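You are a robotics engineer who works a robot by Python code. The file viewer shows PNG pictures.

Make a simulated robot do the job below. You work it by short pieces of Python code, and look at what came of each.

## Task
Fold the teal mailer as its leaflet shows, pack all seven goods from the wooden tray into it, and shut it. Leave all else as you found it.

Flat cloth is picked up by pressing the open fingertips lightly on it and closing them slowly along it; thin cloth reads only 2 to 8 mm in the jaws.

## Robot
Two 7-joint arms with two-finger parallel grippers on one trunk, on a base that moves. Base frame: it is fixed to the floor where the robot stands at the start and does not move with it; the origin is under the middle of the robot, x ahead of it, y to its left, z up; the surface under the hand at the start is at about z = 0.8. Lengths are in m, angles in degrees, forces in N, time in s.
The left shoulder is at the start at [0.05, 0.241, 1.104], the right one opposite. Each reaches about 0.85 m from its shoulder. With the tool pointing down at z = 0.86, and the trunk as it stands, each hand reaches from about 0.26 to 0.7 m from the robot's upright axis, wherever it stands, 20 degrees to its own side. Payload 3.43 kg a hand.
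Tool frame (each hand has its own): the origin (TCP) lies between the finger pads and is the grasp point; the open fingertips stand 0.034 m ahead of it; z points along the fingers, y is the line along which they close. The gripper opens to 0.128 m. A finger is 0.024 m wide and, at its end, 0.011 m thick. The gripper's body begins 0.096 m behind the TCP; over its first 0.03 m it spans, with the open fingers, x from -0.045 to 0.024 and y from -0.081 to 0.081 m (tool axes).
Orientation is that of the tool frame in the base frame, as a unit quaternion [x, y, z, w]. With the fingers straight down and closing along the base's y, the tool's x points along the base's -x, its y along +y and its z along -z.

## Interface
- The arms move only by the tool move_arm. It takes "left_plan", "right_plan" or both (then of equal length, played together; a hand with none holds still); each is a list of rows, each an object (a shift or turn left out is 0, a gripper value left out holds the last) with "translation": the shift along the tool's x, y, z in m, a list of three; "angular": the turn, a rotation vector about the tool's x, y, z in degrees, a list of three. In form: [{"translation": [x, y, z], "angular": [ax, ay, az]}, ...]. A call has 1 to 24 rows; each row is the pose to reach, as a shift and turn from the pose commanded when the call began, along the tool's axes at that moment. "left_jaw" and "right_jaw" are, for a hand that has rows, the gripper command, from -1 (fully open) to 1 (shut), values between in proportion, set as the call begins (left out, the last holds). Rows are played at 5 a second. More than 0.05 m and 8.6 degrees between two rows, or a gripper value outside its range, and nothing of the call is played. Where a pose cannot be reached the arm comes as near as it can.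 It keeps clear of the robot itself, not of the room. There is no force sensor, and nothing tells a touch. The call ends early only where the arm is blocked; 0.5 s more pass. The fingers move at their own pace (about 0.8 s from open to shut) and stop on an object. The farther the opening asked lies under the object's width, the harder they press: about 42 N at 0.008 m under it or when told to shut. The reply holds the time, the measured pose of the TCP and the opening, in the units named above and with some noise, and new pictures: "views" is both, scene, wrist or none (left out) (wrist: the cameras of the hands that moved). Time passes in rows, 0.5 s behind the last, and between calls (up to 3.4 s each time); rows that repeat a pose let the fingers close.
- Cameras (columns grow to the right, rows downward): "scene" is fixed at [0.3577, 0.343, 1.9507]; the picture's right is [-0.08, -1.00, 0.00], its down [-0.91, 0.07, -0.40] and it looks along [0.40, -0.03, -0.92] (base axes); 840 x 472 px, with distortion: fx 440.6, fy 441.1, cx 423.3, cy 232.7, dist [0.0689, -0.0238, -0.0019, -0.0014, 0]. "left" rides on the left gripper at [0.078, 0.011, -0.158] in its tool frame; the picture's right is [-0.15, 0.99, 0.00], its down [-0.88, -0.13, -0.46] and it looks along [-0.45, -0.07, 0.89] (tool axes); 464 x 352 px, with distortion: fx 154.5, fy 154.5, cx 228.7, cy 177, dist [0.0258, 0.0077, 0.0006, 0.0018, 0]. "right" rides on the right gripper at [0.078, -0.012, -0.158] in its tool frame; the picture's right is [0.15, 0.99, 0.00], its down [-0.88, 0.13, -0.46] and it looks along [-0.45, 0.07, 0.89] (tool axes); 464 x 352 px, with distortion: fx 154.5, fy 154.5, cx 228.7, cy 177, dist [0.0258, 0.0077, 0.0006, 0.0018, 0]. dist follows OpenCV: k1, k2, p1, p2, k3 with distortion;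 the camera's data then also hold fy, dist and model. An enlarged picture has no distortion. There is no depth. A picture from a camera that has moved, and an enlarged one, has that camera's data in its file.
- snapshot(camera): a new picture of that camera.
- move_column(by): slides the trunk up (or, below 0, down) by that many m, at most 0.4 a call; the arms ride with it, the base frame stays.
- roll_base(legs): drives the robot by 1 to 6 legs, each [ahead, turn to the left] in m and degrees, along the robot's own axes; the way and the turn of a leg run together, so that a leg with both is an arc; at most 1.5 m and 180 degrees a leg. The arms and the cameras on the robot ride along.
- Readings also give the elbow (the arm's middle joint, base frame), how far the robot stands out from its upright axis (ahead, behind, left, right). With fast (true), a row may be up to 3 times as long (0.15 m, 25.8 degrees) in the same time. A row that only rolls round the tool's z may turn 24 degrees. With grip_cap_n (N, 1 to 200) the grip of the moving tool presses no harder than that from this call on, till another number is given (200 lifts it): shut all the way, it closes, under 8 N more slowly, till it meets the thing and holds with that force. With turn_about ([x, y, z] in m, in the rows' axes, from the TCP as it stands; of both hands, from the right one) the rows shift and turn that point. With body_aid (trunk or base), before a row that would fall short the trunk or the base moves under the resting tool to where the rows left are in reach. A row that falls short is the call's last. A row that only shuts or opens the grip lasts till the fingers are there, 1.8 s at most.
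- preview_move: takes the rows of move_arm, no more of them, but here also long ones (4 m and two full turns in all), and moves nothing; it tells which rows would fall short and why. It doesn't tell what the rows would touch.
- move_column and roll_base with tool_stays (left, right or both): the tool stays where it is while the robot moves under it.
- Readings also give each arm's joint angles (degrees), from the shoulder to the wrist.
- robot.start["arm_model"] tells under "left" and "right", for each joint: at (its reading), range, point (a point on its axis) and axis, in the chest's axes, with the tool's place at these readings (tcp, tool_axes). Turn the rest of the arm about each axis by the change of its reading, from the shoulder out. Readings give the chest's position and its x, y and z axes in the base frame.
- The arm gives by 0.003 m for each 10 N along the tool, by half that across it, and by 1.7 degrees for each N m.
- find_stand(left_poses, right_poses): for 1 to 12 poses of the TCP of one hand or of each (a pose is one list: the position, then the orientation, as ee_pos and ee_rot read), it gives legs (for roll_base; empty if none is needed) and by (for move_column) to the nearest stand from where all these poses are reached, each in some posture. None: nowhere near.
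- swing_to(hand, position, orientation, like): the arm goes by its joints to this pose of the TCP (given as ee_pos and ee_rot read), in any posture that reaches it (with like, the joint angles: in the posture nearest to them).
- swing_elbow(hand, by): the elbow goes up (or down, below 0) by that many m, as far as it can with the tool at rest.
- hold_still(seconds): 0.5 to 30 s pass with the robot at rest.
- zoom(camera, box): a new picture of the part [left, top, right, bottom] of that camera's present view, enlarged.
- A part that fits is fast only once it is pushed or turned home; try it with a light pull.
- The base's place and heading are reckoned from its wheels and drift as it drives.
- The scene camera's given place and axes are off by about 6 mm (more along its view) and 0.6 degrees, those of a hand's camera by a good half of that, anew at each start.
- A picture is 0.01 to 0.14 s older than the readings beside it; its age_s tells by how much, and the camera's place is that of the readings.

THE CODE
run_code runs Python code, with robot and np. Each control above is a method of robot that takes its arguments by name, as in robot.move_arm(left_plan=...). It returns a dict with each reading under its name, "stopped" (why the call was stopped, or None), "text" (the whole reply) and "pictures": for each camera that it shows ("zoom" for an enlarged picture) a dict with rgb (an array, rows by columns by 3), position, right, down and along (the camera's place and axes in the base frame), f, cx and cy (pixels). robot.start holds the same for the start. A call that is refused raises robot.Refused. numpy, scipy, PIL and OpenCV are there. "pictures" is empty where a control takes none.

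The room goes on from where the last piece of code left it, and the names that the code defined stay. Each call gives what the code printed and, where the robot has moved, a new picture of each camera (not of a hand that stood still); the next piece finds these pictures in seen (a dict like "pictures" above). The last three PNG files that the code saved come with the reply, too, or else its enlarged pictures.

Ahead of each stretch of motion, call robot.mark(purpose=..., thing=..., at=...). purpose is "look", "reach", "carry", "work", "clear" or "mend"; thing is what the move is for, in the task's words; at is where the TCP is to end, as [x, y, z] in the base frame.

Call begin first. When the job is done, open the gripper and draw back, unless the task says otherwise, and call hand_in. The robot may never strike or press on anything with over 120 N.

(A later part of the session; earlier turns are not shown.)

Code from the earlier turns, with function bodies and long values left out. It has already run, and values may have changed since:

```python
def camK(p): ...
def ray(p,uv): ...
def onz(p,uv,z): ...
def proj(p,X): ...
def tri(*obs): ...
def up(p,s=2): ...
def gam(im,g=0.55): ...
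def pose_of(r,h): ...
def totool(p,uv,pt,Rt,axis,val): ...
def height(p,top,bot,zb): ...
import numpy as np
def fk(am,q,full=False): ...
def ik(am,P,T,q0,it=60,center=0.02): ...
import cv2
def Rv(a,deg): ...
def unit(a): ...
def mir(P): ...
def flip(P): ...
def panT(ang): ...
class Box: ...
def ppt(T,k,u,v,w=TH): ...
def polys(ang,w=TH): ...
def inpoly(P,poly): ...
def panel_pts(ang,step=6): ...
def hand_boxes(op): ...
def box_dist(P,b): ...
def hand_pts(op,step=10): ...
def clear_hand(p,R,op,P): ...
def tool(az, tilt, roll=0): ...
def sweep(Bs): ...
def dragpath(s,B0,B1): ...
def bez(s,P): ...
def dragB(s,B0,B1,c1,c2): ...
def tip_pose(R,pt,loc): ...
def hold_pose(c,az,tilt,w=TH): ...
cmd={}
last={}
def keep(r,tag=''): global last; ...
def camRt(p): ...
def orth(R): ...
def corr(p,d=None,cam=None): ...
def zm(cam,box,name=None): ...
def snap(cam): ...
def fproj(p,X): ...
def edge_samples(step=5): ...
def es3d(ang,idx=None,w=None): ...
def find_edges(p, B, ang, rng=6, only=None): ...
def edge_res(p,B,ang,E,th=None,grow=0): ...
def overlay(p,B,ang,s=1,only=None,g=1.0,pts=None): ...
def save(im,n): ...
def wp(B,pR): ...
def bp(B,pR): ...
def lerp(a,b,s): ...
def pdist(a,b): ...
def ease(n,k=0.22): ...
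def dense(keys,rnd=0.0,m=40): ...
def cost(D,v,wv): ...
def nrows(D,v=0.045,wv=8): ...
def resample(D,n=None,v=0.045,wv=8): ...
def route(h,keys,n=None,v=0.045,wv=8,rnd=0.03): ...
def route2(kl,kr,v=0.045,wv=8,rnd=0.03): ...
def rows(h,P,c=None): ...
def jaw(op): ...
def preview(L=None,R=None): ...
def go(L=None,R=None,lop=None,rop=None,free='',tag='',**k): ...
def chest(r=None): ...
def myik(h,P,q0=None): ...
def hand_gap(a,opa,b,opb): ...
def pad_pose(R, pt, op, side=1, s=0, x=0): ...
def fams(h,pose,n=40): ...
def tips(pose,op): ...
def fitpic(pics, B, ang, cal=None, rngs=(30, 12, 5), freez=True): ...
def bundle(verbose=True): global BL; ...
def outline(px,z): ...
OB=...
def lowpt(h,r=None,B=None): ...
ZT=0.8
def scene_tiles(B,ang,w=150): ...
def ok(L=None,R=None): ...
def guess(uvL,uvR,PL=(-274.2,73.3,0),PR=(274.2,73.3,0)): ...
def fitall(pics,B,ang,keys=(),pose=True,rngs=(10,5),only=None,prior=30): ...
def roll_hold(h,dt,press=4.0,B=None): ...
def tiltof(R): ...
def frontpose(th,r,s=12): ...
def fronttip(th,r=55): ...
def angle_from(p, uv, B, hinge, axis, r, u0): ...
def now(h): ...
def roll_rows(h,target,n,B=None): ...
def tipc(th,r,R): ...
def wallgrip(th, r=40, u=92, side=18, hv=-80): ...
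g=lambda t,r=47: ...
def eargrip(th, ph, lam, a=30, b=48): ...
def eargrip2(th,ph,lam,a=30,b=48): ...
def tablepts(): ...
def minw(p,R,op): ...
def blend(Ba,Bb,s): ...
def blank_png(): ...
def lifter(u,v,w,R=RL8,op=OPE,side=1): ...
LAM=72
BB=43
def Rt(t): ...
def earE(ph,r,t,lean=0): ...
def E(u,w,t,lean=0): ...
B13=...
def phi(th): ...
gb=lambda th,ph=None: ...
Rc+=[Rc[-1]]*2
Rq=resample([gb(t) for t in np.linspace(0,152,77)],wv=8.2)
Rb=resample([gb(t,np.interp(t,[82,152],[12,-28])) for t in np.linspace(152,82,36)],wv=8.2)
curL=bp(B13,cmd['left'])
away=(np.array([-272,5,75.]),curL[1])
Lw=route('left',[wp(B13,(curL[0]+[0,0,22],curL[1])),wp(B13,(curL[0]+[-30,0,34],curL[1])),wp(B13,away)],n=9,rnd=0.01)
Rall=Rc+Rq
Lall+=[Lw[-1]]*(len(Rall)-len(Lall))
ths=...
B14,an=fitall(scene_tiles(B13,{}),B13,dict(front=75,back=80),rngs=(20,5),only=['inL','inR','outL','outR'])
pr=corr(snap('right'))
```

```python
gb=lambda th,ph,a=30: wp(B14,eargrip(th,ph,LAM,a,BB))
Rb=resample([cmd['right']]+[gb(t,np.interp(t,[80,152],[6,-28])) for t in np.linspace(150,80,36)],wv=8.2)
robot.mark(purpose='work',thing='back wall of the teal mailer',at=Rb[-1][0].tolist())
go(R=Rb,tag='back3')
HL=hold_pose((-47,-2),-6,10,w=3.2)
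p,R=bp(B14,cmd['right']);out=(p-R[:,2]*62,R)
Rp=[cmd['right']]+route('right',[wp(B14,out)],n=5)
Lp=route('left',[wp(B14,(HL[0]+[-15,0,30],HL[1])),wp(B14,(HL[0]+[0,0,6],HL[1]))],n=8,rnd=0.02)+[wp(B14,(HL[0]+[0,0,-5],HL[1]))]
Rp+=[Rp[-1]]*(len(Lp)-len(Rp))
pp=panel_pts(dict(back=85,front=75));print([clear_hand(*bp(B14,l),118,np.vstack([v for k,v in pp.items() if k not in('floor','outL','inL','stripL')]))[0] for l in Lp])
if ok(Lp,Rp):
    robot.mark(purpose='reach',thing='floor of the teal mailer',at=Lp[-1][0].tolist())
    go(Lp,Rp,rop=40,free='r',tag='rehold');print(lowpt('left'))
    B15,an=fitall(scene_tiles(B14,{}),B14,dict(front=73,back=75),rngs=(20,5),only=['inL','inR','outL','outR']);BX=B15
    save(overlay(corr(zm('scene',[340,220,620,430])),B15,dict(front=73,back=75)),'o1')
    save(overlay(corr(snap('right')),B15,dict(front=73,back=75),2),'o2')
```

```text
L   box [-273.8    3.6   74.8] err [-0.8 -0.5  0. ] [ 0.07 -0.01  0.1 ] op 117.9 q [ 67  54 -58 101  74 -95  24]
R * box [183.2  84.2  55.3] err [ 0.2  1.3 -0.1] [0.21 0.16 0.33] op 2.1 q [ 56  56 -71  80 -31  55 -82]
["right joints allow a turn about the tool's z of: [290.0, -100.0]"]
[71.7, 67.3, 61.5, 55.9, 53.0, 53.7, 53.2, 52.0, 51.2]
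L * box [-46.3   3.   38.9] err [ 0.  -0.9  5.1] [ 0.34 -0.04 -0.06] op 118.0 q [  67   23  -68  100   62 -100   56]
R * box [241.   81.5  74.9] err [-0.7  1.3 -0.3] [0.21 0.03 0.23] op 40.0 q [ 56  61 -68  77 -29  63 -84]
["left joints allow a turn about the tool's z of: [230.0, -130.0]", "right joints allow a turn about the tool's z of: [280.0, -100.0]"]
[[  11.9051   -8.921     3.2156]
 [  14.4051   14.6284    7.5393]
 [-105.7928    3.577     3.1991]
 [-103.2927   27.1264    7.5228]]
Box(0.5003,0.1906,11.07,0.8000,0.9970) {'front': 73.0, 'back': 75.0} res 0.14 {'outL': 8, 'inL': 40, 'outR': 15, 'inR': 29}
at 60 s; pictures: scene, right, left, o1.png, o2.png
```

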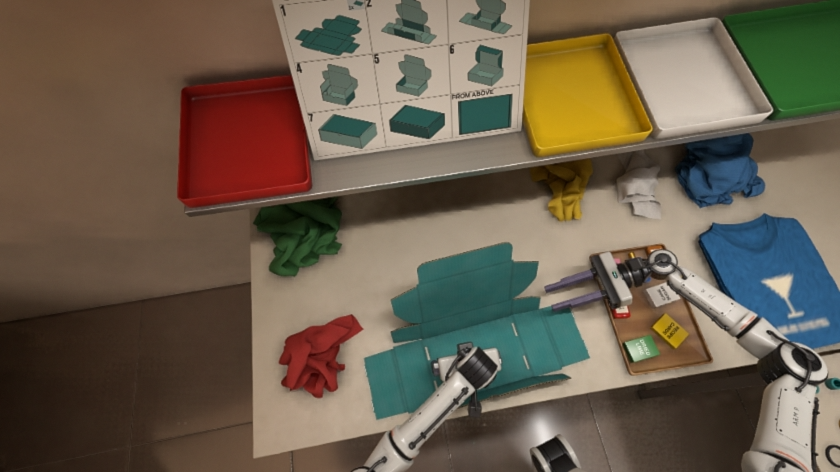

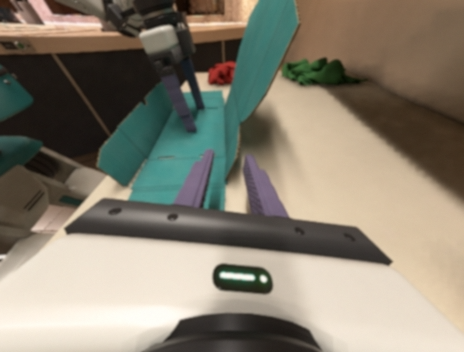

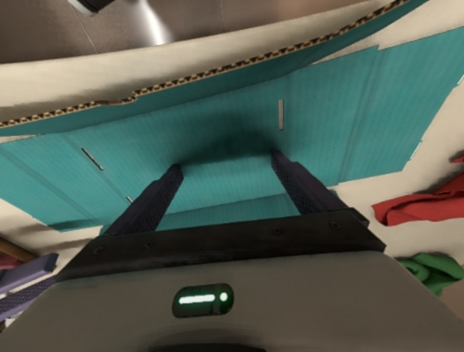

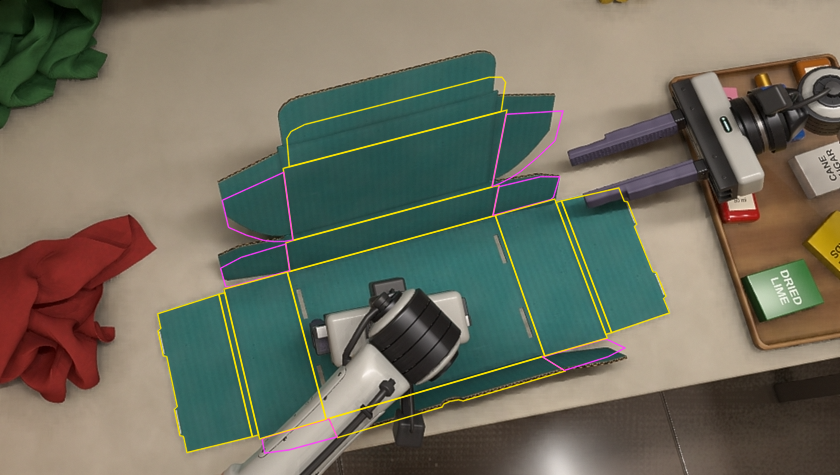

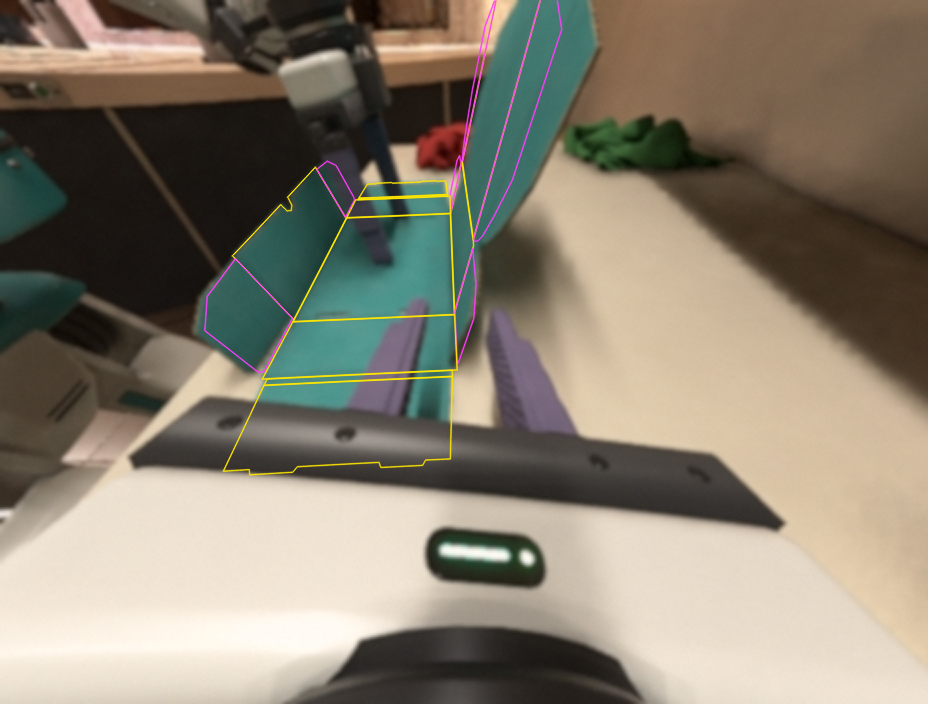

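```python
A=dict(front=73,back=72,lid=-3,earBR=3,earBL=-8,earFR=-8,earFL=-8)
pics=scene_tiles(B15,A,120)+[zm('right',[215,0,335,130]),zm('right',[85,70,205,200])]
_,A=fitall(pics,B15,A,keys=['back','lid','tuck','dustR','dustL','front','earBR','earBL','earFR','earFL'],pose=False,rngs=(16,8,5),prior=8)
save(overlay(corr(zm('scene',[340,220,620,430])),B15,A),'o1')
RE=tool(90,40,180)
def earpush(name,wall,th,ph,R,a=52,b=36,gap=0.0):
    # closed fingertips touching the outer face of an ear at (a,b)
    T=panT({wall:th,name:ph});Re,te=T[name];su=1 if name[-1]=='R' else -1;sv=1 if wall=='back' else -1
    c=Re@np.array([su*(121+a),sv*(80+b),0.])+te;n=-Re[:,2]
    corners=np.array([[x,y,34.] for x in(-12,12) for y in(-11,11)])@R.T
    cen=R@np.array([0,0,34.]);d=((corners-cen)@n).min()
    # keep the nearest corner group at (a,b)
    near=corners[((corners-cen)@n)<d+3].mean(0)
    p=c-near;p=p+n*(gap-((p+corners-c)@n).min())
    return p,R
for name,wall in (('earBR','back'),('earFR','front')):
    for ph in (0,30,60,90,120,150):
        th=np.interp(ph,[0,90,150],[76,73,63]);p,R=earpush(name,wall,th,ph,RE)
        aa=dict(A);aa.update({wall:th,name:ph});pp=panel_pts(aa)
        print(name,ph,np.round(p+R[:,2]*34),clear_hand(p,R,0,pp[name]),clear_hand(p,R,0,np.vstack([v for k,v in pp.items() if k!=name])),hand_gap(pose_of(last,'left'),118,wp(B15,(p,R)),0))
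```

```text
Box(0.5003,0.1906,11.07,0.8000,0.9970) {'front': 73.6, 'back': 69.4, 'lid': 0.0, 'earBR': 4.5, 'earBL': -7.5, 'earFR': -7.8, 'earFL': -8.0, 'tuck': 3.0, 'dustR': -0.7, 'dustL': -1.4} res 0.36 {'lid': 1, 'tuck': 28, 'dustL': 13, 'earBL': 23, 'outL': 10, 'inL': 87, 'front': 2, 'earBR': 17, 'dustR': 10, 'inR': 37, 'earFR': 23, 'outR': 8, 'back': 7}
earBR 0 [182. 101.  28.] (-2.9, 'f-0') (21.5, 'f-0') (168.1, 'f-1')
earBR 30 [176.  76.  35.] (1.9, 'f-0') (25.7, 'f+0') (150.4, 'f-1')
earBR 60 [157.  58.  41.] (2.6, 'f-0') (31.4, 'f+0') (126.1, 'f-1')
earBR 90 [132.  41.  43.] (1.7, 'f+0') (28.3, 'body') (95.9, 'f-1')
earBR 120 [105.  40.  44.] (3.2, 'f+0') (30.7, 'body') (71.1, 'f-1')
earBR 150 [86. 61. 38.] (2.4, 'f+0') (15.9, 'body') (67.3, 'f-1')
earFR 0 [ 182. -101.   28.] (-2.9, 'f+0') (21.5, 'f+0') (159.1, 'f-1')
earFR 30 [176. -76.  35.] (2.2, 'f+0') (25.7, 'f-0') (144.0, 'f-1')
earFR 60 [157. -58.  41.] (3.2, 'f+0') (31.4, 'f+0') (121.6, 'f-1')
earFR 90 [132. -41.  43.] (1.5, 'f+0') (34.2, 'f-0') (93.7, 'f-1')
earFR 120 [105. -40.  44.] (3.0, 'f-0') (35.1, 'f-0') (67.6, 'f-1')
earFR 150 [ 86. -61.  38.] (2.1, 'f-0') (20.4, 'f-0') (54.9, 'f-1')
at 60 s; pictures: o1.png
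```

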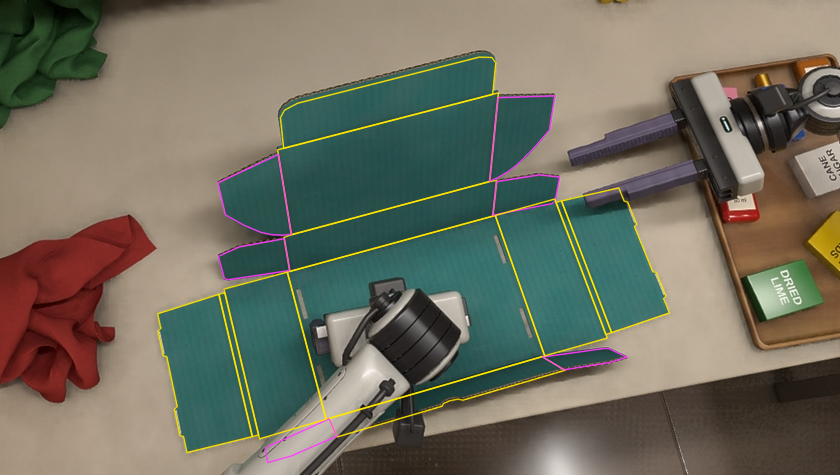

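```python
def tipP(t,R): return (np.array(t,float)-R[:,2]*34,R)
def eararc(name,wall,th0,R,phs):
    return [earpush(name,wall,np.interp(ph,[0,90,150],[th0+3,th0,th0-9]),ph,R) for ph in phs]
cur=bp(B15,cmd['right'])
k=[tipP((214,118,50),lerp(cur,(cur[0],RE),0.6)[1]),tipP((186,120,32),RE)]+eararc('earBR','back',70,RE,np.linspace(10,152,12))
Ra=route('right',[wp(B15,x) for x in k],v=0.03,wv=8,rnd=0.012)
k2=[tipP(t,RE) for t in[(100,36,46),(140,2,48),(214,-55,40),(213,-116,34),(190,-120,30)]]
Rb=resample(dense([Ra[-1]]+[wp(B15,x) for x in k2],0.02),v=0.042)
print(len(Ra),len(Rb))
pp=panel_pts(A);allP=np.vstack(list(pp.values()));print([clear_hand(*bp(B15,p),10,allP)[0] for p in Ra[:9]],[clear_hand(*bp(B15,p),0,allP)[0] for p in Rb])
if ok(None,Ra+Rb):
    robot.mark(purpose='work',thing='back right ear of the teal mailer',at=Ra[-1][0].tolist())
    go(R=Ra,rop=0,tag='earBR')
    save(overlay(corr(zm('scene',[440,280,590,385])),B15,dict(A,back=61,earBR=152)),'o0')
    robot.mark(purpose='reach',thing='front right ear of the teal mailer',at=Rb[-1][0].tolist())
    go(R=Rb,free='r',tag='to earFR')
    A['earBR']=75
    B16,_=fitall(scene_tiles(B15,{}),B15,A,rngs=(20,5),only=['inL','inR','outL','outR']);BX=B16
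    save(overlay(corr(zm('scene',[440,280,590,385])),B16,A),'o1')
```

```text
12 8
[16.6, 16.2, 14.4, 10.4, 8.9, -5.2, -0.9, 17.0, 36.3] [13.3, 37.4, 38.3, 35.3, 32.0, 12.9, 4.3, 4.1]
L   box [-45.2  -3.   38.9] err [ 0.1 -0.9  5.1] [ 0.23 -0.02 -0.06] op 118.0 q [  67   23  -68  100   62 -100   56]
R * box [98.1 62.2 73.6] err [-0.  -0.9  1.7] [-0.04 -0.11  0.25] op 0.0 q [ 80  45 -85  93 -72  56 -42]
["right joints allow a turn about the tool's z of: [250.0, -130.0]"]
L   box [-45.2  -3.   38.9] err [ 0.1 -0.9  5.1] [ 0.23 -0.02 -0.06] op 118.0 q [  67   23  -68  100   62 -100   56]
R * box [ 210.1 -118.7   58.9] err [-1.7  1.3  2.8] [0.11 0.05 0.13] op 0.0 q [ 70  82 -84 135 -79  48 -38]
["right joints allow a turn about the tool's z of: [210.0, -130.0]"]
Box(0.5004,0.1906,11.09,0.8000,0.9970) {'front': 73.6, 'back': 69.4, 'lid': 0.0, 'earBR': 75.0, 'earBL': -7.5, 'earFR': -7.8, 'earFL': -8.0, 'tuck': 3.0, 'dustR': -0.7, 'dustL': -1.4} res 0.12 {'outL': 5, 'inL': 40, 'outR': 17, 'inR': 42}
at 65 s; pictures: scene, right, o0.png, o1.png
```

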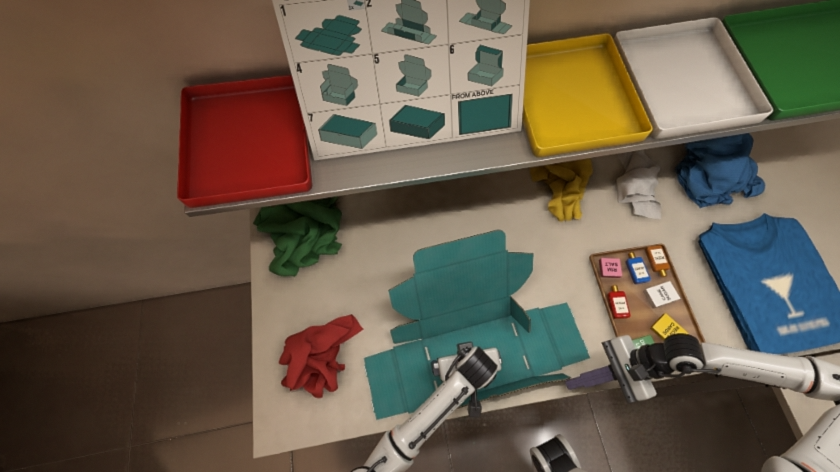

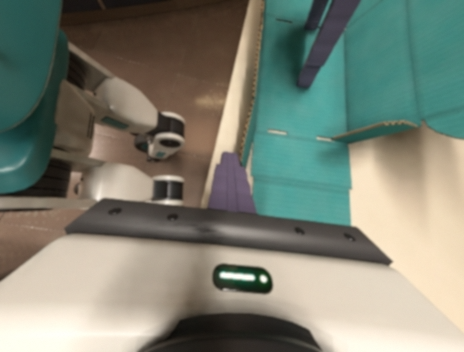

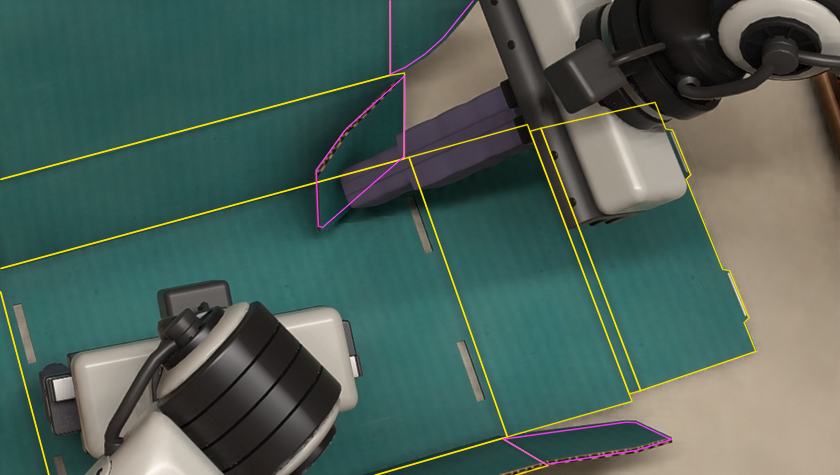

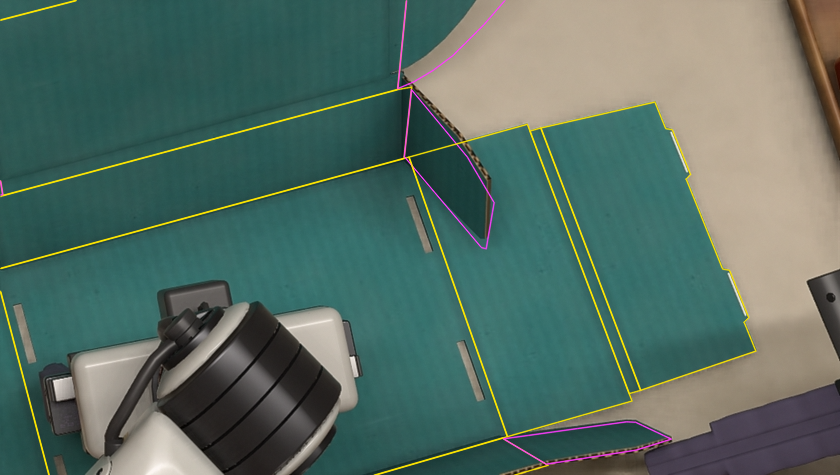

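```python
pics=scene_tiles(B16,A,120)
_,A2=fitall(pics,B16,dict(A,back=62),keys=['back','lid','tuck','earBR','earBL'],pose=False,rngs=(16,8,5),prior=5,only=['tuck','dustL','dustR','earBL','lid','back','earBR'])
save(overlay(corr(zm('scene',[340,215,620,425])),B16,A2),'o1')
save(overlay(corr(snap('right')),B16,A2,2),'o2')
```

```text
Box(0.5004,0.1906,11.09,0.8000,0.9970) {'front': 73.6, 'back': 61.4, 'lid': -0.6, 'earBR': 78.2, 'earBL': -6.5, 'earFR': -7.8, 'earFL': -8.0, 'tuck': 5.7, 'dustR': -0.7, 'dustL': -1.4} res 0.51 {'tuck': 22, 'dustL': 13, 'earBL': 16, 'back': 2, 'dustR': 25, 'earBR': 9}
at 65 s; pictures: o1.png, o2.png
```

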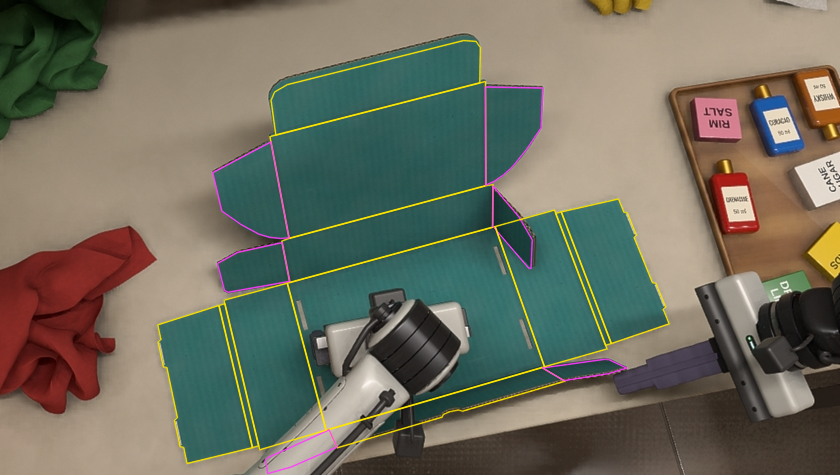

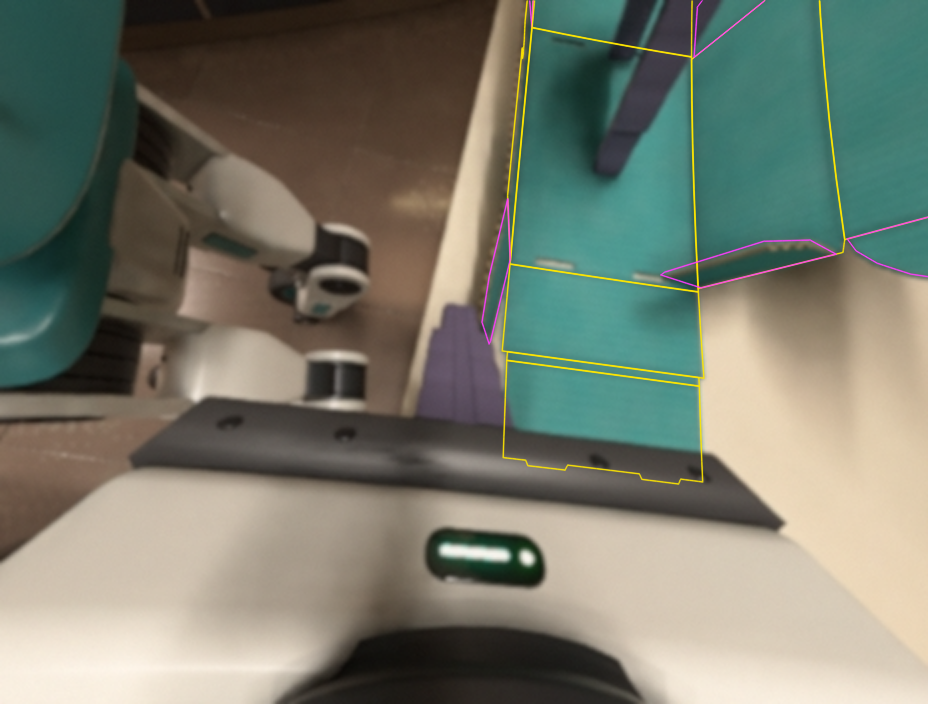

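```python
A=dict(A2,tuck=0,lid=0)
def earpush1(name,wall,th,ph,R,op,a=54,b=30,gap=0.0):
    T=panT({wall:th,name:ph});Re,te=T[name];su=1 if name[-1]=='R' else -1;sv=1 if wall=='back' else -1
    sg=np.sign(R[1,1])*(-sv)   # finger on the box side
    c=Re@np.array([su*(121+a),sv*(80+b),0.])+te;n=-Re[:,2]
    corners=np.array([[x,sg*(op/2+y),34.] for x in(-12,12) for y in(0,11)])@R.T
    d=corners@n;wt=np.exp(-(d-d.min())/3);near=(corners*wt[:,None]).sum(0)/wt.sum()
    p=c-near;p=p+n*(gap-((p+corners-c)@n).min())
    return p,R
def report(name,wall,th,ph,pR,op):
    aa=dict(A);aa.update({wall:th,name:ph});pp=panel_pts(aa);p,R=pR
    print(name,ph,np.round(p+R[:,2]*34),clear_hand(p,R,op,pp[name]),clear_hand(p,R,op,pp[wall]),clear_hand(p,R,op,np.vstack([v for k,v in pp.items() if k not in(name,wall)])),minw(p,R,op))
for ph in (15,30,50,70,90,110,125,138): report('earFR','front',74,ph,earpush1('earFR','front',74,ph,RE,62),62)
for op in (28,32): report('earFR','front',86,152,earpush1('earFR','front',86,152,RE,op),op)
```

```text
earFR 15 [ 182. -119.   27.] (0.5, 'f+0') (51.9, 'f+0') (17.4, 'f+0') 18.9
earFR 30 [ 178. -106.   30.] (2.9, 'f+0') (49.9, 'f+0') (20.8, 'f+0') 22.1
earFR 50 [167. -91.  34.] (2.8, 'f+0') (46.6, 'f-0') (24.6, 'f+0') 26.0
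earFR 70 [151. -80.  36.] (3.1, 'f+0') (27.3, 'f-0') (27.2, 'f+0') 28.7
earFR 90 [132. -73.  38.] (1.9, 'f+0') (10.8, 'f-0') (28.4, 'f+0') 29.8
earFR 110 [114. -72.  37.] (3.5, 'f+0') (4.9, 'f-0') (27.7, 'f+0') 29.2
earFR 125 [101. -77.  35.] (3.2, 'f+0') (7.8, 'f-0') (26.2, 'f+0') 27.7
earFR 138 [ 91. -84.  34.] (2.8, 'f+0') (14.6, 'f-0') (24.7, 'f+0') 26.1
earFR 152 [ 82. -69.  27.] (-1.8, 'f-1') (-2.0, 'f-1') (17.5, 'f+0') 19.0
earFR 152 [ 82. -71.  27.] (2.2, 'f-1') (2.0, 'f-1') (17.5, 'f+0') 19.0
at 65 s; pictures: none, as the robot has not moved
```

```python
arcF=[earpush1('earFR','front',74,ph,RE,62) for ph in (15,30,50,70,90,110,125,138)]
Ra=route('right',[wp(B16,x) for x in arcF],v=0.022,rnd=0.01)
sq=earpush1('earFR','front',86,152,RE,31)
Rs=route('right',[wp(B16,sq)],n=2);Rs+=[Rs[-1]]
print(len(Ra))
if ok(None,Ra+Rs):
    robot.mark(purpose='work',thing='front right ear of the teal mailer',at=Rs[-1][0].tolist())
    go(R=Ra,rop=62,tag='earFR');go(R=Rs,rop=30,tag='earFR sq')
    save(overlay(corr(zm('scene',[450,325,600,410])),B16,dict(A,front=86,earFR=152)),'o1')
```

```text
7
L   box [-45.2  -2.7  38.9] err [ 0.  -0.5  5.1] [ 0.34 -0.05  0.05] op 118.1 q [ 68  23 -69 100  63 -99  56]
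R * box [112.2 -85.8  60. ] err [-0.6 -2.2  0.2] [ 0.02  0.03 -0.13] op 62.2 q [ 77  60 -89 128 -91  48 -17]
["right joints allow a turn about the tool's z of: [190.0, -150.0]"]
Traceback (most recent call last):
  File "code57", line 9, in <module>
    go(R=Ra,rop=62,tag='earFR');go(R=Rs,rop=30,tag='earFR sq')
                                ~~^^^^^^^^^^^^^^^^^^^^^^^^^^^^
Refused: row 2 steps farther than a row can; nothing moved
at 67 s; pictures: scene, right
```

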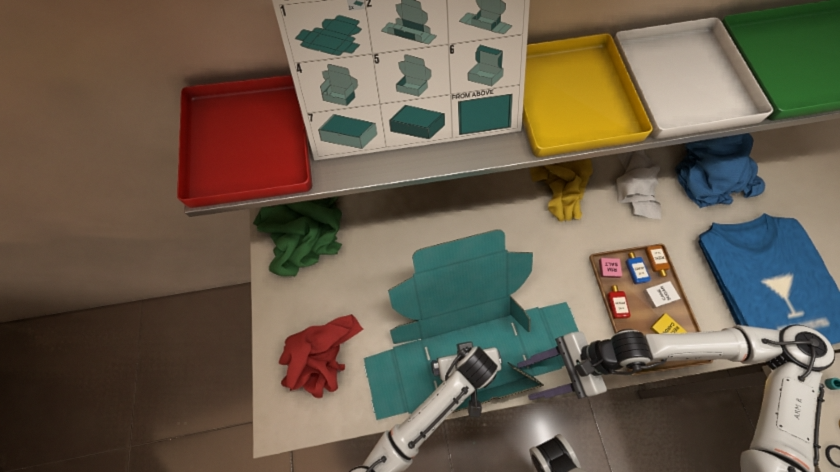

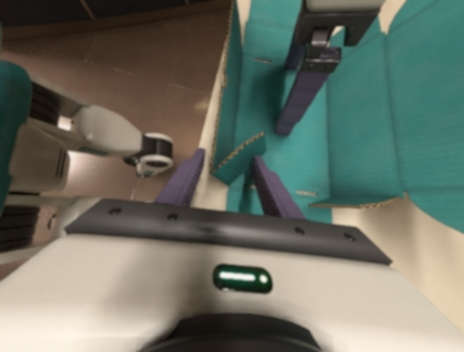

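```python
Rs=route('right',[wp(B16,sq)],n=3);Rs+=[Rs[-1]]
go(R=Rs,rop=30,tag='earFR sq')
save(overlay(corr(zm('scene',[450,325,600,410])),B16,dict(A,front=86,earFR=152)),'o1')
```

```text
L   box [-45.3  -2.7  38.9] err [-0.1 -0.4  5.1] [ 0.34 -0.05  0.05] op 118.1 q [ 68  23 -69 100  63 -99  56]
R * box [105.2 -71.1  52.9] err [ 1.  -0.5  0.1] [ 0.09 -0.05 -0.15] op 30.1 q [ 76  57 -89 124 -90  47 -18]
["right joints allow a turn about the tool's z of: [190.0, -150.0]"]
at 68 s; pictures: scene, right, o1.png
```

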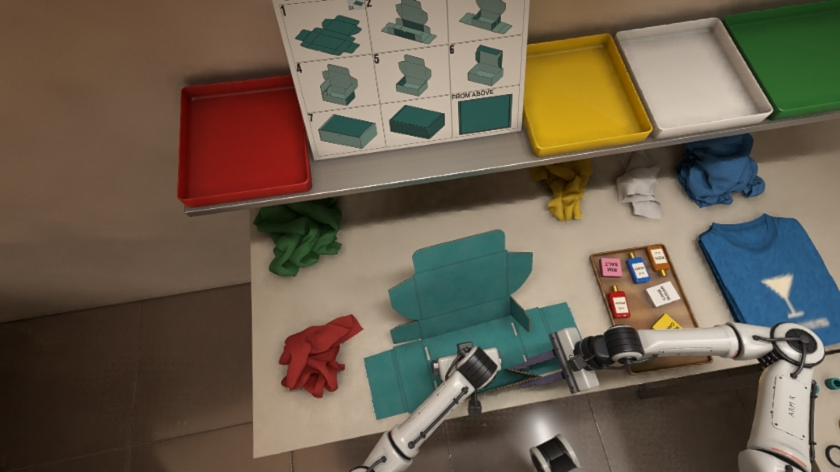

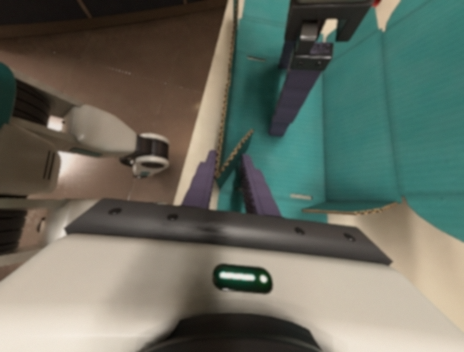

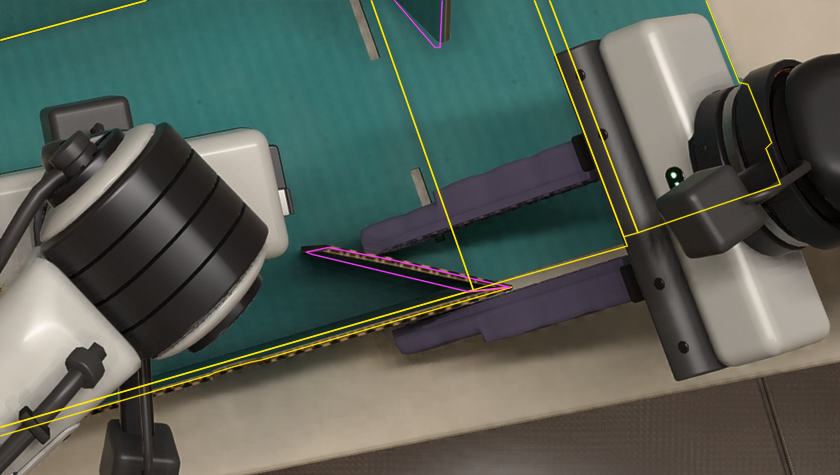

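```python
A.update(earFR=77,front=74)
def RLe(az,ln): return tool(az,ln,180)
arcBL=[]
for ph,az,ln in ((-5,-64,52),(15,-66,54),(35,-70,56),(55,-74,58),(75,-78,60),(95,-83,62),(115,-87,63),(135,-89,64)):
    pR=earpush1('earBL','back',62,ph,RLe(az,ln),84,a=56,b=28,gap=9 if ph<0 else 0);arcBL.append(pR);report('earBL','back',62,max(ph,-6),pR,84)
sqBL=earpush1('earBL','back',88,152,RLe(-90,64),30,b=30);report('earBL','back',88,152,sqBL,30)
curL=bp(B16,cmd['left'])
kl=[(curL[0]+[-2,0,24],curL[1]),lerp((np.array([-150,0,85.]),curL[1]),(np.array([-150,0,85.]),arcBL[0][1]),0.35),lerp((np.array([-262,40,80.]),curL[1]),(np.array([-262,40,80.]),arcBL[0][1]),0.85),(arcBL[0][0]+[-38,-8,8],arcBL[0][1]),arcBL[0]]
RH=tool(90,30,180);HR=(np.array([5,0,3.2])-RH@np.array([-12,0,34.]),RH)
kr=[earpush1('earFR','front',74,110,RE,84),earpush1('earFR','front',74,72,RE,84),tipP((152,-80,98),RE),tipP((95,-35,108),RH),(HR[0]+[5,0,45],RH),(HR[0]+[0,0,6],RH)]
Lp,Rp=route2([wp(B16,x) for x in kl],[wp(B16,x) for x in kr],rnd=0.02)
Rp+=[wp(B16,(HR[0]+[0,0,-5],RH))];Lp+=[Lp[-1]]
pp=panel_pts(A);up=np.vstack([v for k,v in pp.items() if k not in('floor','outL','inL','stripL','outR','inR','stripR')])
print(len(Lp));print([clear_hand(*bp(B16,l),84,up)[0] for l in Lp]);print([clear_hand(*bp(B16,l),84,up)[0] for l in Rp]);print([hand_gap(a,84,b,84)[0] for a,b in zip(Lp,Rp)])
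print([minw(*bp(B16,l),84) for l in Lp])
print(np.round(myik('left',Lp+[wp(B16,x) for x in arcBL+[sqBL]])[[len(Lp)//2,len(Lp)-1,-6,-2,-1]]))
print(ok(Lp,Rp),ok(Lp[::3]+[wp(B16,x) for x in arcBL+[sqBL]]))
```

```text
earBL -5 [-201.  154.   15.] (-5.4, 'f+0') (52.2, 'f+0') (21.9, 'f+0') 6.0
earBL 15 [-203.  128.   24.] (-3.6, 'f+0') (55.0, 'f+0') (12.6, 'f+0') 14.1
earBL 35 [-192.  114.   31.] (2.0, 'f+0') (54.9, 'f+0') (19.6, 'f+0') 21.0
earBL 55 [-175.  102.   37.] (2.4, 'f+0') (51.3, 'f+0') (25.5, 'f+0') 27.0
earBL 75 [-154.   95.   41.] (2.7, 'f+0') (45.0, 'f-0') (29.3, 'f+0') 30.8
earBL 95 [-129.   91.   43.] (1.7, 'f+0') (23.9, 'f-0') (19.4, 'f-0') 32.0
earBL 115 [-107.   91.   43.] (1.6, 'f+0') (19.0, 'f-0') (10.4, 'f-1') 32.0
earBL 135 [-84. 100.  45.] (1.7, 'f+0') (26.9, 'f-0') (8.2, 'f-1') 34.1
earBL 152 [-78.  69.  26.] (1.8, 'f-1') (1.8, 'f-1') (13.6, 'f+0') 15.1
23
[61.8, 65.9, 70.4, 69.1, 65.2, 62.0, 59.3, 57.8, 58.0, 53.6, 48.3, 43.3, 38.7, 35.2, 39.4, 45.4, 50.6, 55.0, 27.3, 8.0, -3.1, -5.2, -5.2]
[-2.2, -6.5, -6.8, -5.4, -1.8, 6.3, 5.8, 19.5, 22.8, 23.5, 27.3, 29.8, 28.9, 26.9, 29.0, 32.1, 35.2, 37.0, 35.1, 32.0, 29.6, 28.1, 27.0]
[69.3, 86.1, 104.2, 130.8, 164.1, 193.4, 212.8, 232.0, 239.2, 240.4, 242.4, 244.5, 245.5, 247.5, 248.9, 242.5, 228.6, 208.7, 200.1, 192.0, 175.3, 164.3, 164.9]
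[10.5, 21.2, 23.3, 24.9, 27.2, 30.1, 32.2, 34.3, 34.4, 33.3, 32.6, 32.5, 33.0, 34.1, 35.8, 37.7, 36.6, 27.0, 19.0, 13.0, 8.5, 6.0, 6.0]
[[ 76.  51. -73.  83. 109. -80.  81.   0.   0.]
 [ 59.  32. -40.  47.  99. -77. 105.   0.   0.]
 [ 54.  35. -36.  55. 106. -84. 101.   0.   0.]
 [ 61.  21. -40.  39. 108. -92.  89.   0.   0.]
 [ 54.  26. -40.  51. 110. -90.  92.   0.   0.]]
True True
at 68 s; pictures: scene
```

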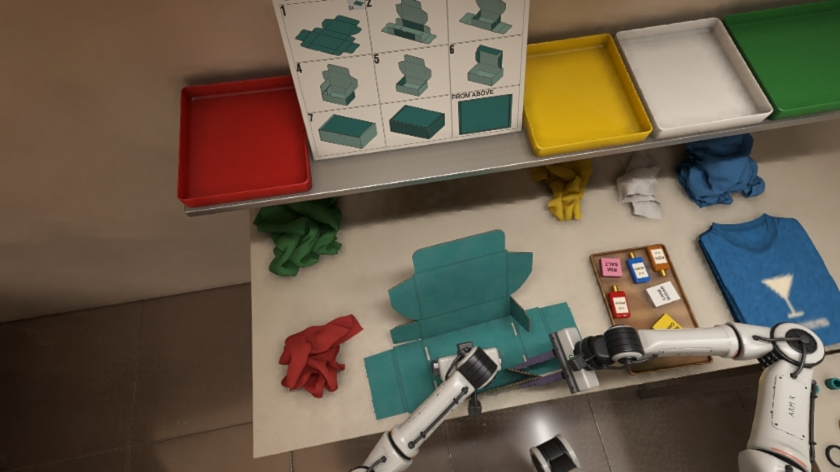

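```python
def obst_pts(B):
    out=[]
    for k,hh in (('red',0.055),('green',0.06),('tray',0.03)):
        o=OB[k];o32=(o*1000).astype(np.float32)
        for x in np.arange(o[:,0].min(),o[:,0].max(),0.008):
            for y in np.arange(o[:,1].min(),o[:,1].max(),0.008):
                d=cv2.pointPolygonTest(o32,(float(x*1000),float(y*1000)),True)
                if d>=0: out+=[(x,y,ZT+min(hh,0.018+d/1000*1.2)),(x,y,ZT+0.005)]
    return B.b(np.array(out))
OP=obst_pts(B16)
st=tipP((-193,133,29),RLe(-68,54))
kl=kl[:2]+[lerp((np.array([-255,45,85.]),curL[1]),(np.array([-255,45,85.]),st[1]),0.85),(st[0]+[-30,-6,14],st[1]),st]
Lp,Rp=route2([wp(B16,x) for x in kl],[wp(B16,x) for x in kr],rnd=0.02)
Rp+=[wp(B16,(HR[0]+[0,0,-5],RH))];Lp+=[Lp[-1]]
print(len(Lp),[clear_hand(*bp(B16,l),0,up)[0] for l in Lp][-8:],[clear_hand(*bp(B16,l),0,OP)[0] for l in Lp][-8:],[clear_hand(*l,84,OP)[0] for l in [st]+arcBL[2:]])
if ok(Lp,Rp):
    robot.mark(purpose='reach',thing='back left ear of the teal mailer',at=Lp[-1][0].tolist())
    go(Lp,Rp,lop=0,rop=84,free='l',tag='swap');print(lowpt('right'))
    B17,_=fitall(scene_tiles(B16,{}),B16,A,rngs=(20,5),only=['inL','inR','outL','outR']);BX=B17
    save(overlay(corr(zm('scene',[340,215,620,425])),B17,A),'o1')
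```

```text
22 [63.2, 60.6, 40.2, 27.3, 17.2, 9.2, 7.0, 7.0] [86.8, 73.2, 56.1, 41.8, 32.5, 30.8, 30.3, 30.3] [23.7, 27.5, 40.7, 45.3, 49.3, 48.0, 47.0]
L * box [-217.4  122.2   48.6] err [ 1.1 -0.5 -0.3] [0.18 0.05 0.02] op 0.3 q [ 56  33 -36  52 100 -80 104]
R * box [ 9.7 -0.1 37.9] err [-1.9 -0.1  4.3] [-0.06  0.25  0.2 ] op 83.8 q [ 82  30 -91  98 -90  57 -15]
["left joints allow a turn about the tool's z of: [270.0, -70.0]", "right joints allow a turn about the tool's z of: [180.0, -150.0]"]
[[-17.7672 -42.2065  14.5649]
 [  3.0275 -42.1474   2.4367]
 [-18.0586  41.8483  14.475 ]
 [  2.7361  41.9074   2.3469]]
Box(0.4947,0.1904,11.68,0.8000,0.9970) {'front': 74.0, 'back': 61.4, 'lid': 0.0, 'earBR': 78.2, 'earBL': -6.5, 'earFR': 77.0, 'earFL': -8.0, 'tuck': 0.0, 'dustR': -0.7, 'dustL': -1.4} res 0.24 {'outL': 12, 'inL': 35, 'outR': 16, 'inR': 26}
at 73 s; pictures: scene, right, left, o1.png
```

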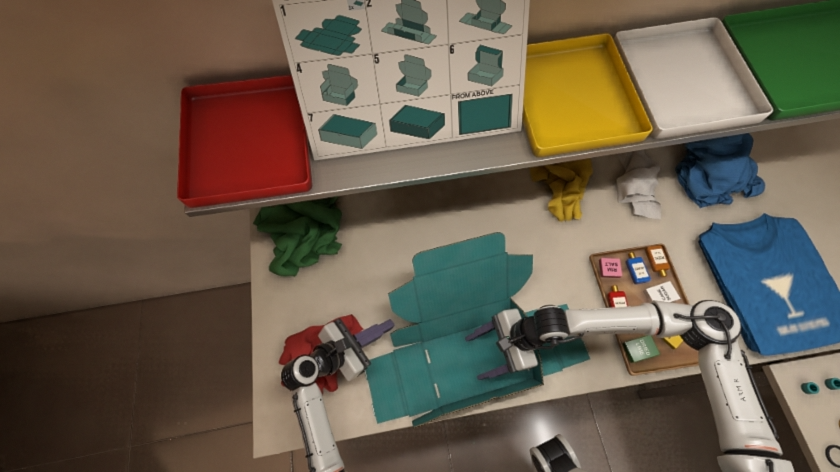

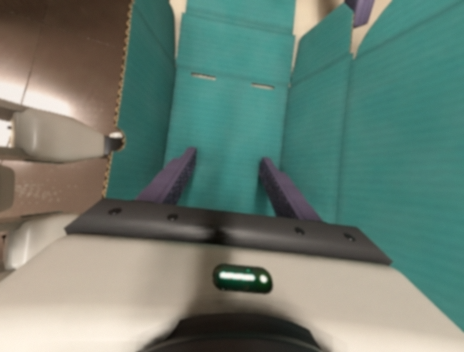

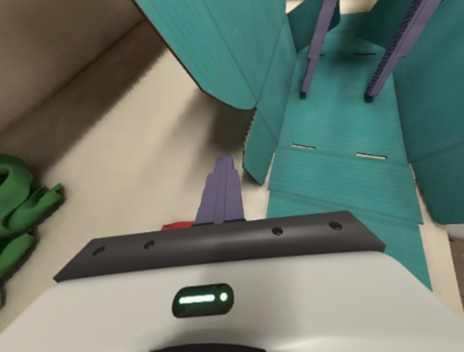

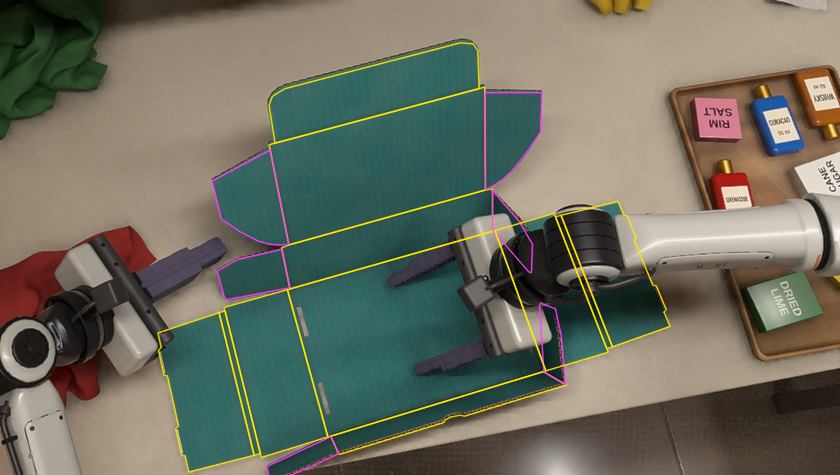

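```python
def seqrows(h,keys,**k): return route(h,[wp(BX,x) for x in keys],**k)
Ra=[cmd['left']]+seqrows('left',arcBL[2:],v=0.022,rnd=0.01)
print(len(Ra),clear_hand(*bp(B17,pose_of(last,'right')),84,np.vstack([v for k,v in panel_pts(dict(A,back=89)).items() if k in('lid','dustR','back','earBR')])))
if ok(Ra+[wp(B17,sqBL)]):
    robot.mark(purpose='work',thing='back left ear of the teal mailer',at=wp(B17,sqBL)[0].tolist())
    go(Ra,lop=84,tag='earBL')
    save(overlay(corr(zm('scene',[365,285,515,385])),B17,dict(A,back=60,earBL=135)),'o0')
    Rs=seqrows('left',[sqBL],n=4);Rs+=[Rs[-1]]
    go(Rs,lop=30,tag='earBL sq')
    save(overlay(corr(zm('scene',[365,285,515,385])),B17,dict(A,back=88,earBL=152)),'o1')
```

```text
9 (8.8, 'body')
L * box [-115.2  100.1   59.1] err [-0.5  0.9 -0.7] [-0.09 -0.11  0.01] op 84.0 q [ 59  22 -36  42 105 -93  91]
R   box [10.6  5.5 37.9] err [-1.9 -0.   4.3] [-0.06  0.25  0.2 ] op 83.8 q [ 82  30 -91  98 -90  57 -15]
["left joints allow a turn about the tool's z of: [260.0, -80.0]"]
L * box [-110.3   69.    39.4] err [-1.9  0.3 -1.3] [0.01 0.03 0.1 ] op 30.0 q [ 52  27 -37  55 108 -90  94]
R   box [10.6  5.5 37.9] err [-1.9 -0.   4.3] [-0.06  0.25  0.2 ] op 83.8 q [ 82  30 -91  98 -90  57 -15]
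["left joints allow a turn about the tool's z of: [260.0, -80.0]"]
at 78 s; pictures: scene, left, o0.png, o1.png
```

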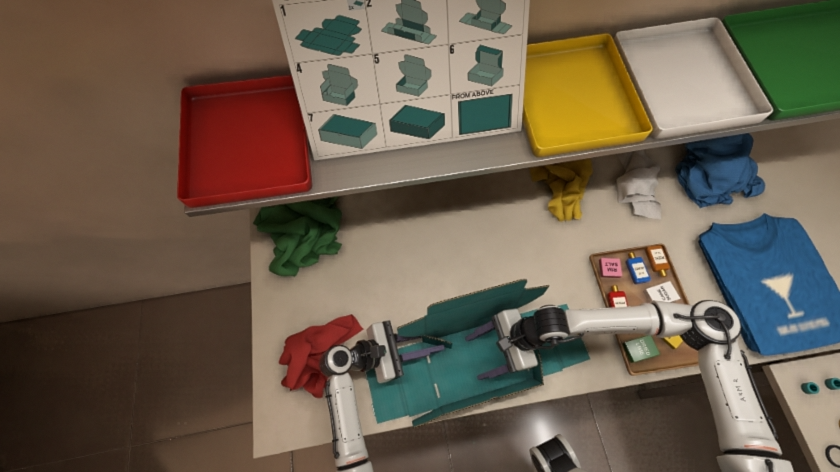

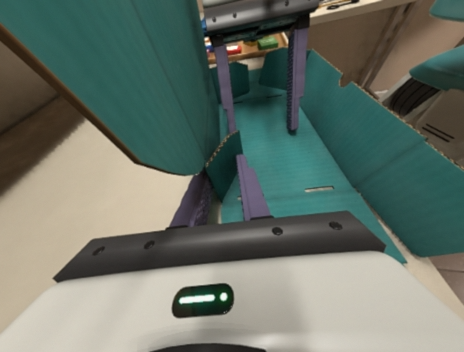

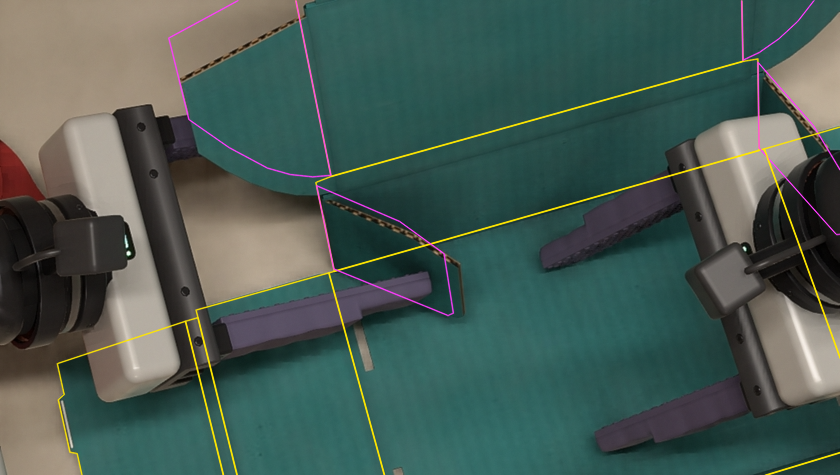

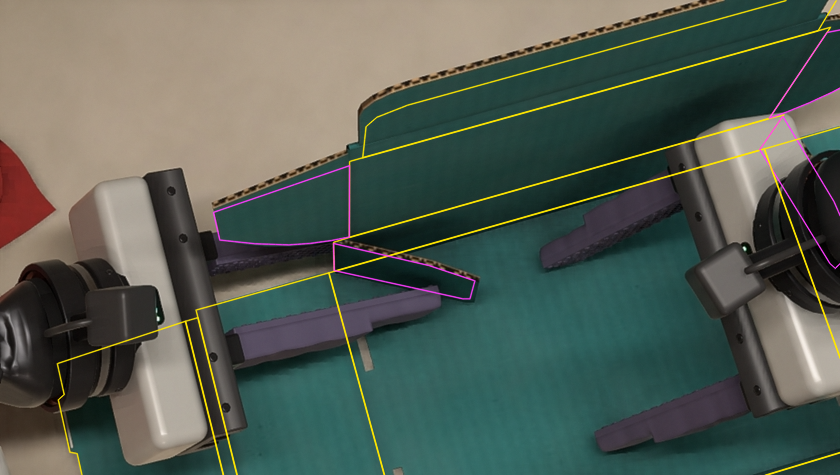

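```python
REL=RLe(-90,48)
arcFL=[earpush1('earFL','front',74,ph,REL,62,gap=6 if ph<0 else 0) for ph in (-8,15,30,50,70,90,110,125,138)]
for ph,pR in zip((-8,15,30,50,70,90,110,125,138),arcFL): report('earFL','front',74,ph,pR,62)
sqFL=earpush1('earFL','front',86,152,REL,30);report('earFL','front',86,152,sqFL,30)
t0=sqBL[0]+sqBL[1][:,2]*34
k=[tipP(t0+[-50,0,4],sqBL[1]),tipP((-178,66,36),RLe(-90,58)),tipP((-214,-40,44),RLe(-90,50)),tipP((-216,-128,36),REL),tipP((-194,-124,30),REL)]
Ra=seqrows('left',k,v=0.04,rnd=0.02)
A.update(earBL=77,back=70)
pp=panel_pts(A);up=np.vstack([v for k_,v in pp.items() if k_ not in('floor','outL','inL','stripL','outR','inR','stripR')])
print(len(Ra),[clear_hand(*bp(B17,l),30,up)[0] for l in Ra],[clear_hand(*bp(B17,l),30,OP)[0] for l in Ra])
```

```text
earFL -8 [-177. -145.   22.] (-1.4, 'f-0') (49.7, 'f-0') (25.9, 'f-0') 13.3
earFL 15 [-181. -119.   26.] (1.7, 'f-0') (52.0, 'f-0') (15.2, 'f-0') 16.6
earFL 30 [-177. -106.   29.] (2.7, 'f-0') (49.9, 'f-0') (18.2, 'f-0') 19.7
earFL 50 [-165.  -91.   33.] (2.7, 'f-0') (46.6, 'f+0') (22.1, 'f-0') 23.6
earFL 70 [-150.  -80.   35.] (2.5, 'f-0') (27.3, 'f+0') (25.0, 'f-0') 26.3
earFL 90 [-131.  -73.   36.] (2.5, 'f-0') (11.0, 'f+0') (26.0, 'f-0') 27.5
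earFL 110 [-113.  -72.   36.] (3.5, 'f-0') (6.2, 'f+0') (25.6, 'f-0') 26.9
earFL 125 [-100.  -77.   35.] (3.6, 'f-0') (7.8, 'f+0') (24.2, 'f-0') 25.6
earFL 138 [-89. -83.  33.] (2.5, 'f-0') (14.5, 'f+1') (23.2, 'f-0') 24.5
earFL 152 [-81. -70.  26.] (0.1, 'f+1') (-0.1, 'f+1') (15.9, 'f-0') 17.4
10 [-4.5, -4.7, 19.0, 41.1, 52.8, 49.8, 18.7, 18.6, 5.9, -3.4] [44.0, 34.5, 41.3, 49.3, 58.0, 72.4, 92.1, 110.4, 126.2, 129.0]
at 78 s; pictures: none, as the robot has not moved
```

```python
k[-2]=tipP((-216,-136,36),REL);k[-1]=tipP((-194,-134,30),REL)
Ra=seqrows('left',k,v=0.04,rnd=0.02)
if ok(Ra+[wp(B17,x) for x in arcFL[1:]+[sqFL]]):
    robot.mark(purpose='reach',thing='front left ear of the teal mailer',at=Ra[-1][0].tolist())
    go(Ra,free='l',tag='to earFL')
    robot.mark(purpose='work',thing='front left ear of the teal mailer',at=wp(B17,sqFL)[0].tolist())
    go(seqrows('left',arcFL[1:],v=0.022,rnd=0.01),lop=62,tag='earFL')
    Rs=seqrows('left',[sqFL],n=3);go(Rs+[Rs[-1]],lop=30,tag='earFL sq')
    B18,_=fitall(scene_tiles(B17,{}),B17,A,rngs=(20,5),only=['inL','inR','outL','outR']);BX=B18
    save(overlay(corr(zm('scene',[340,215,620,435])),B18,dict(A,front=86,earFL=152)),'o1')
```

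```text
L * box [-219.  -132.4   52.2] err [ 0.2  1.6 -0.6] [-0.04 -0.14 -0.06] op 29.9 q [ 20  70 -24 105 118 -81 102]
R   box [10.3  5.9 37.9] err [-2.3  0.3  4.3] [0.16 0.39 0.31] op 83.7 q [ 82  30 -91  98 -90  57 -16]
["left joints allow a turn about the tool's z of: [280.0, -70.0]"]
L * box [-114.6  -83.5   55.6] err [-0.  -0.1 -0.6] [ 0.04 -0.07 -0.02] op 62.3 q [ 34  52 -34 107 104 -80 119]
R   box [10.3  5.9 37.9] err [-2.3  0.3  4.3] [0.16 0.39 0.31] op 83.7 q [ 82  30 -91  98 -90  57 -16]
["left joints allow a turn about the tool's z of: [290.0, -50.0]"]
L * box [-106.9  -69.2   49.9] err [-0.8  0.7  0.8] [ 0.12 -0.08  0.19] op 30.5 q [ 36  49 -36 105 102 -80 119]
R   box [10.3  5.9 37.9] err [-2.3  0.3  4.3] [0.16 0.39 0.31] op 83.7 q [ 82  30 -91  98 -90  57 -16]
["left joints allow a turn about the tool's z of: [290.0, -50.0]"]
Box(0.4948,0.1919,12.60,0.8000,0.9970) {'front': 74.0, 'back': 70.0, 'lid': 0.0, 'earBR': 78.2, 'earBL': 77.0, 'earFR': 77.0, 'earFL': -8.0, 'tuck': 0.0, 'dustR': -0.7, 'dustL': -1.4} res 0.29 {'outL': 14, 'inL': 26, 'outR': 27, 'inR': 22}
at 83 s; pictures: scene, left, o1.png
```

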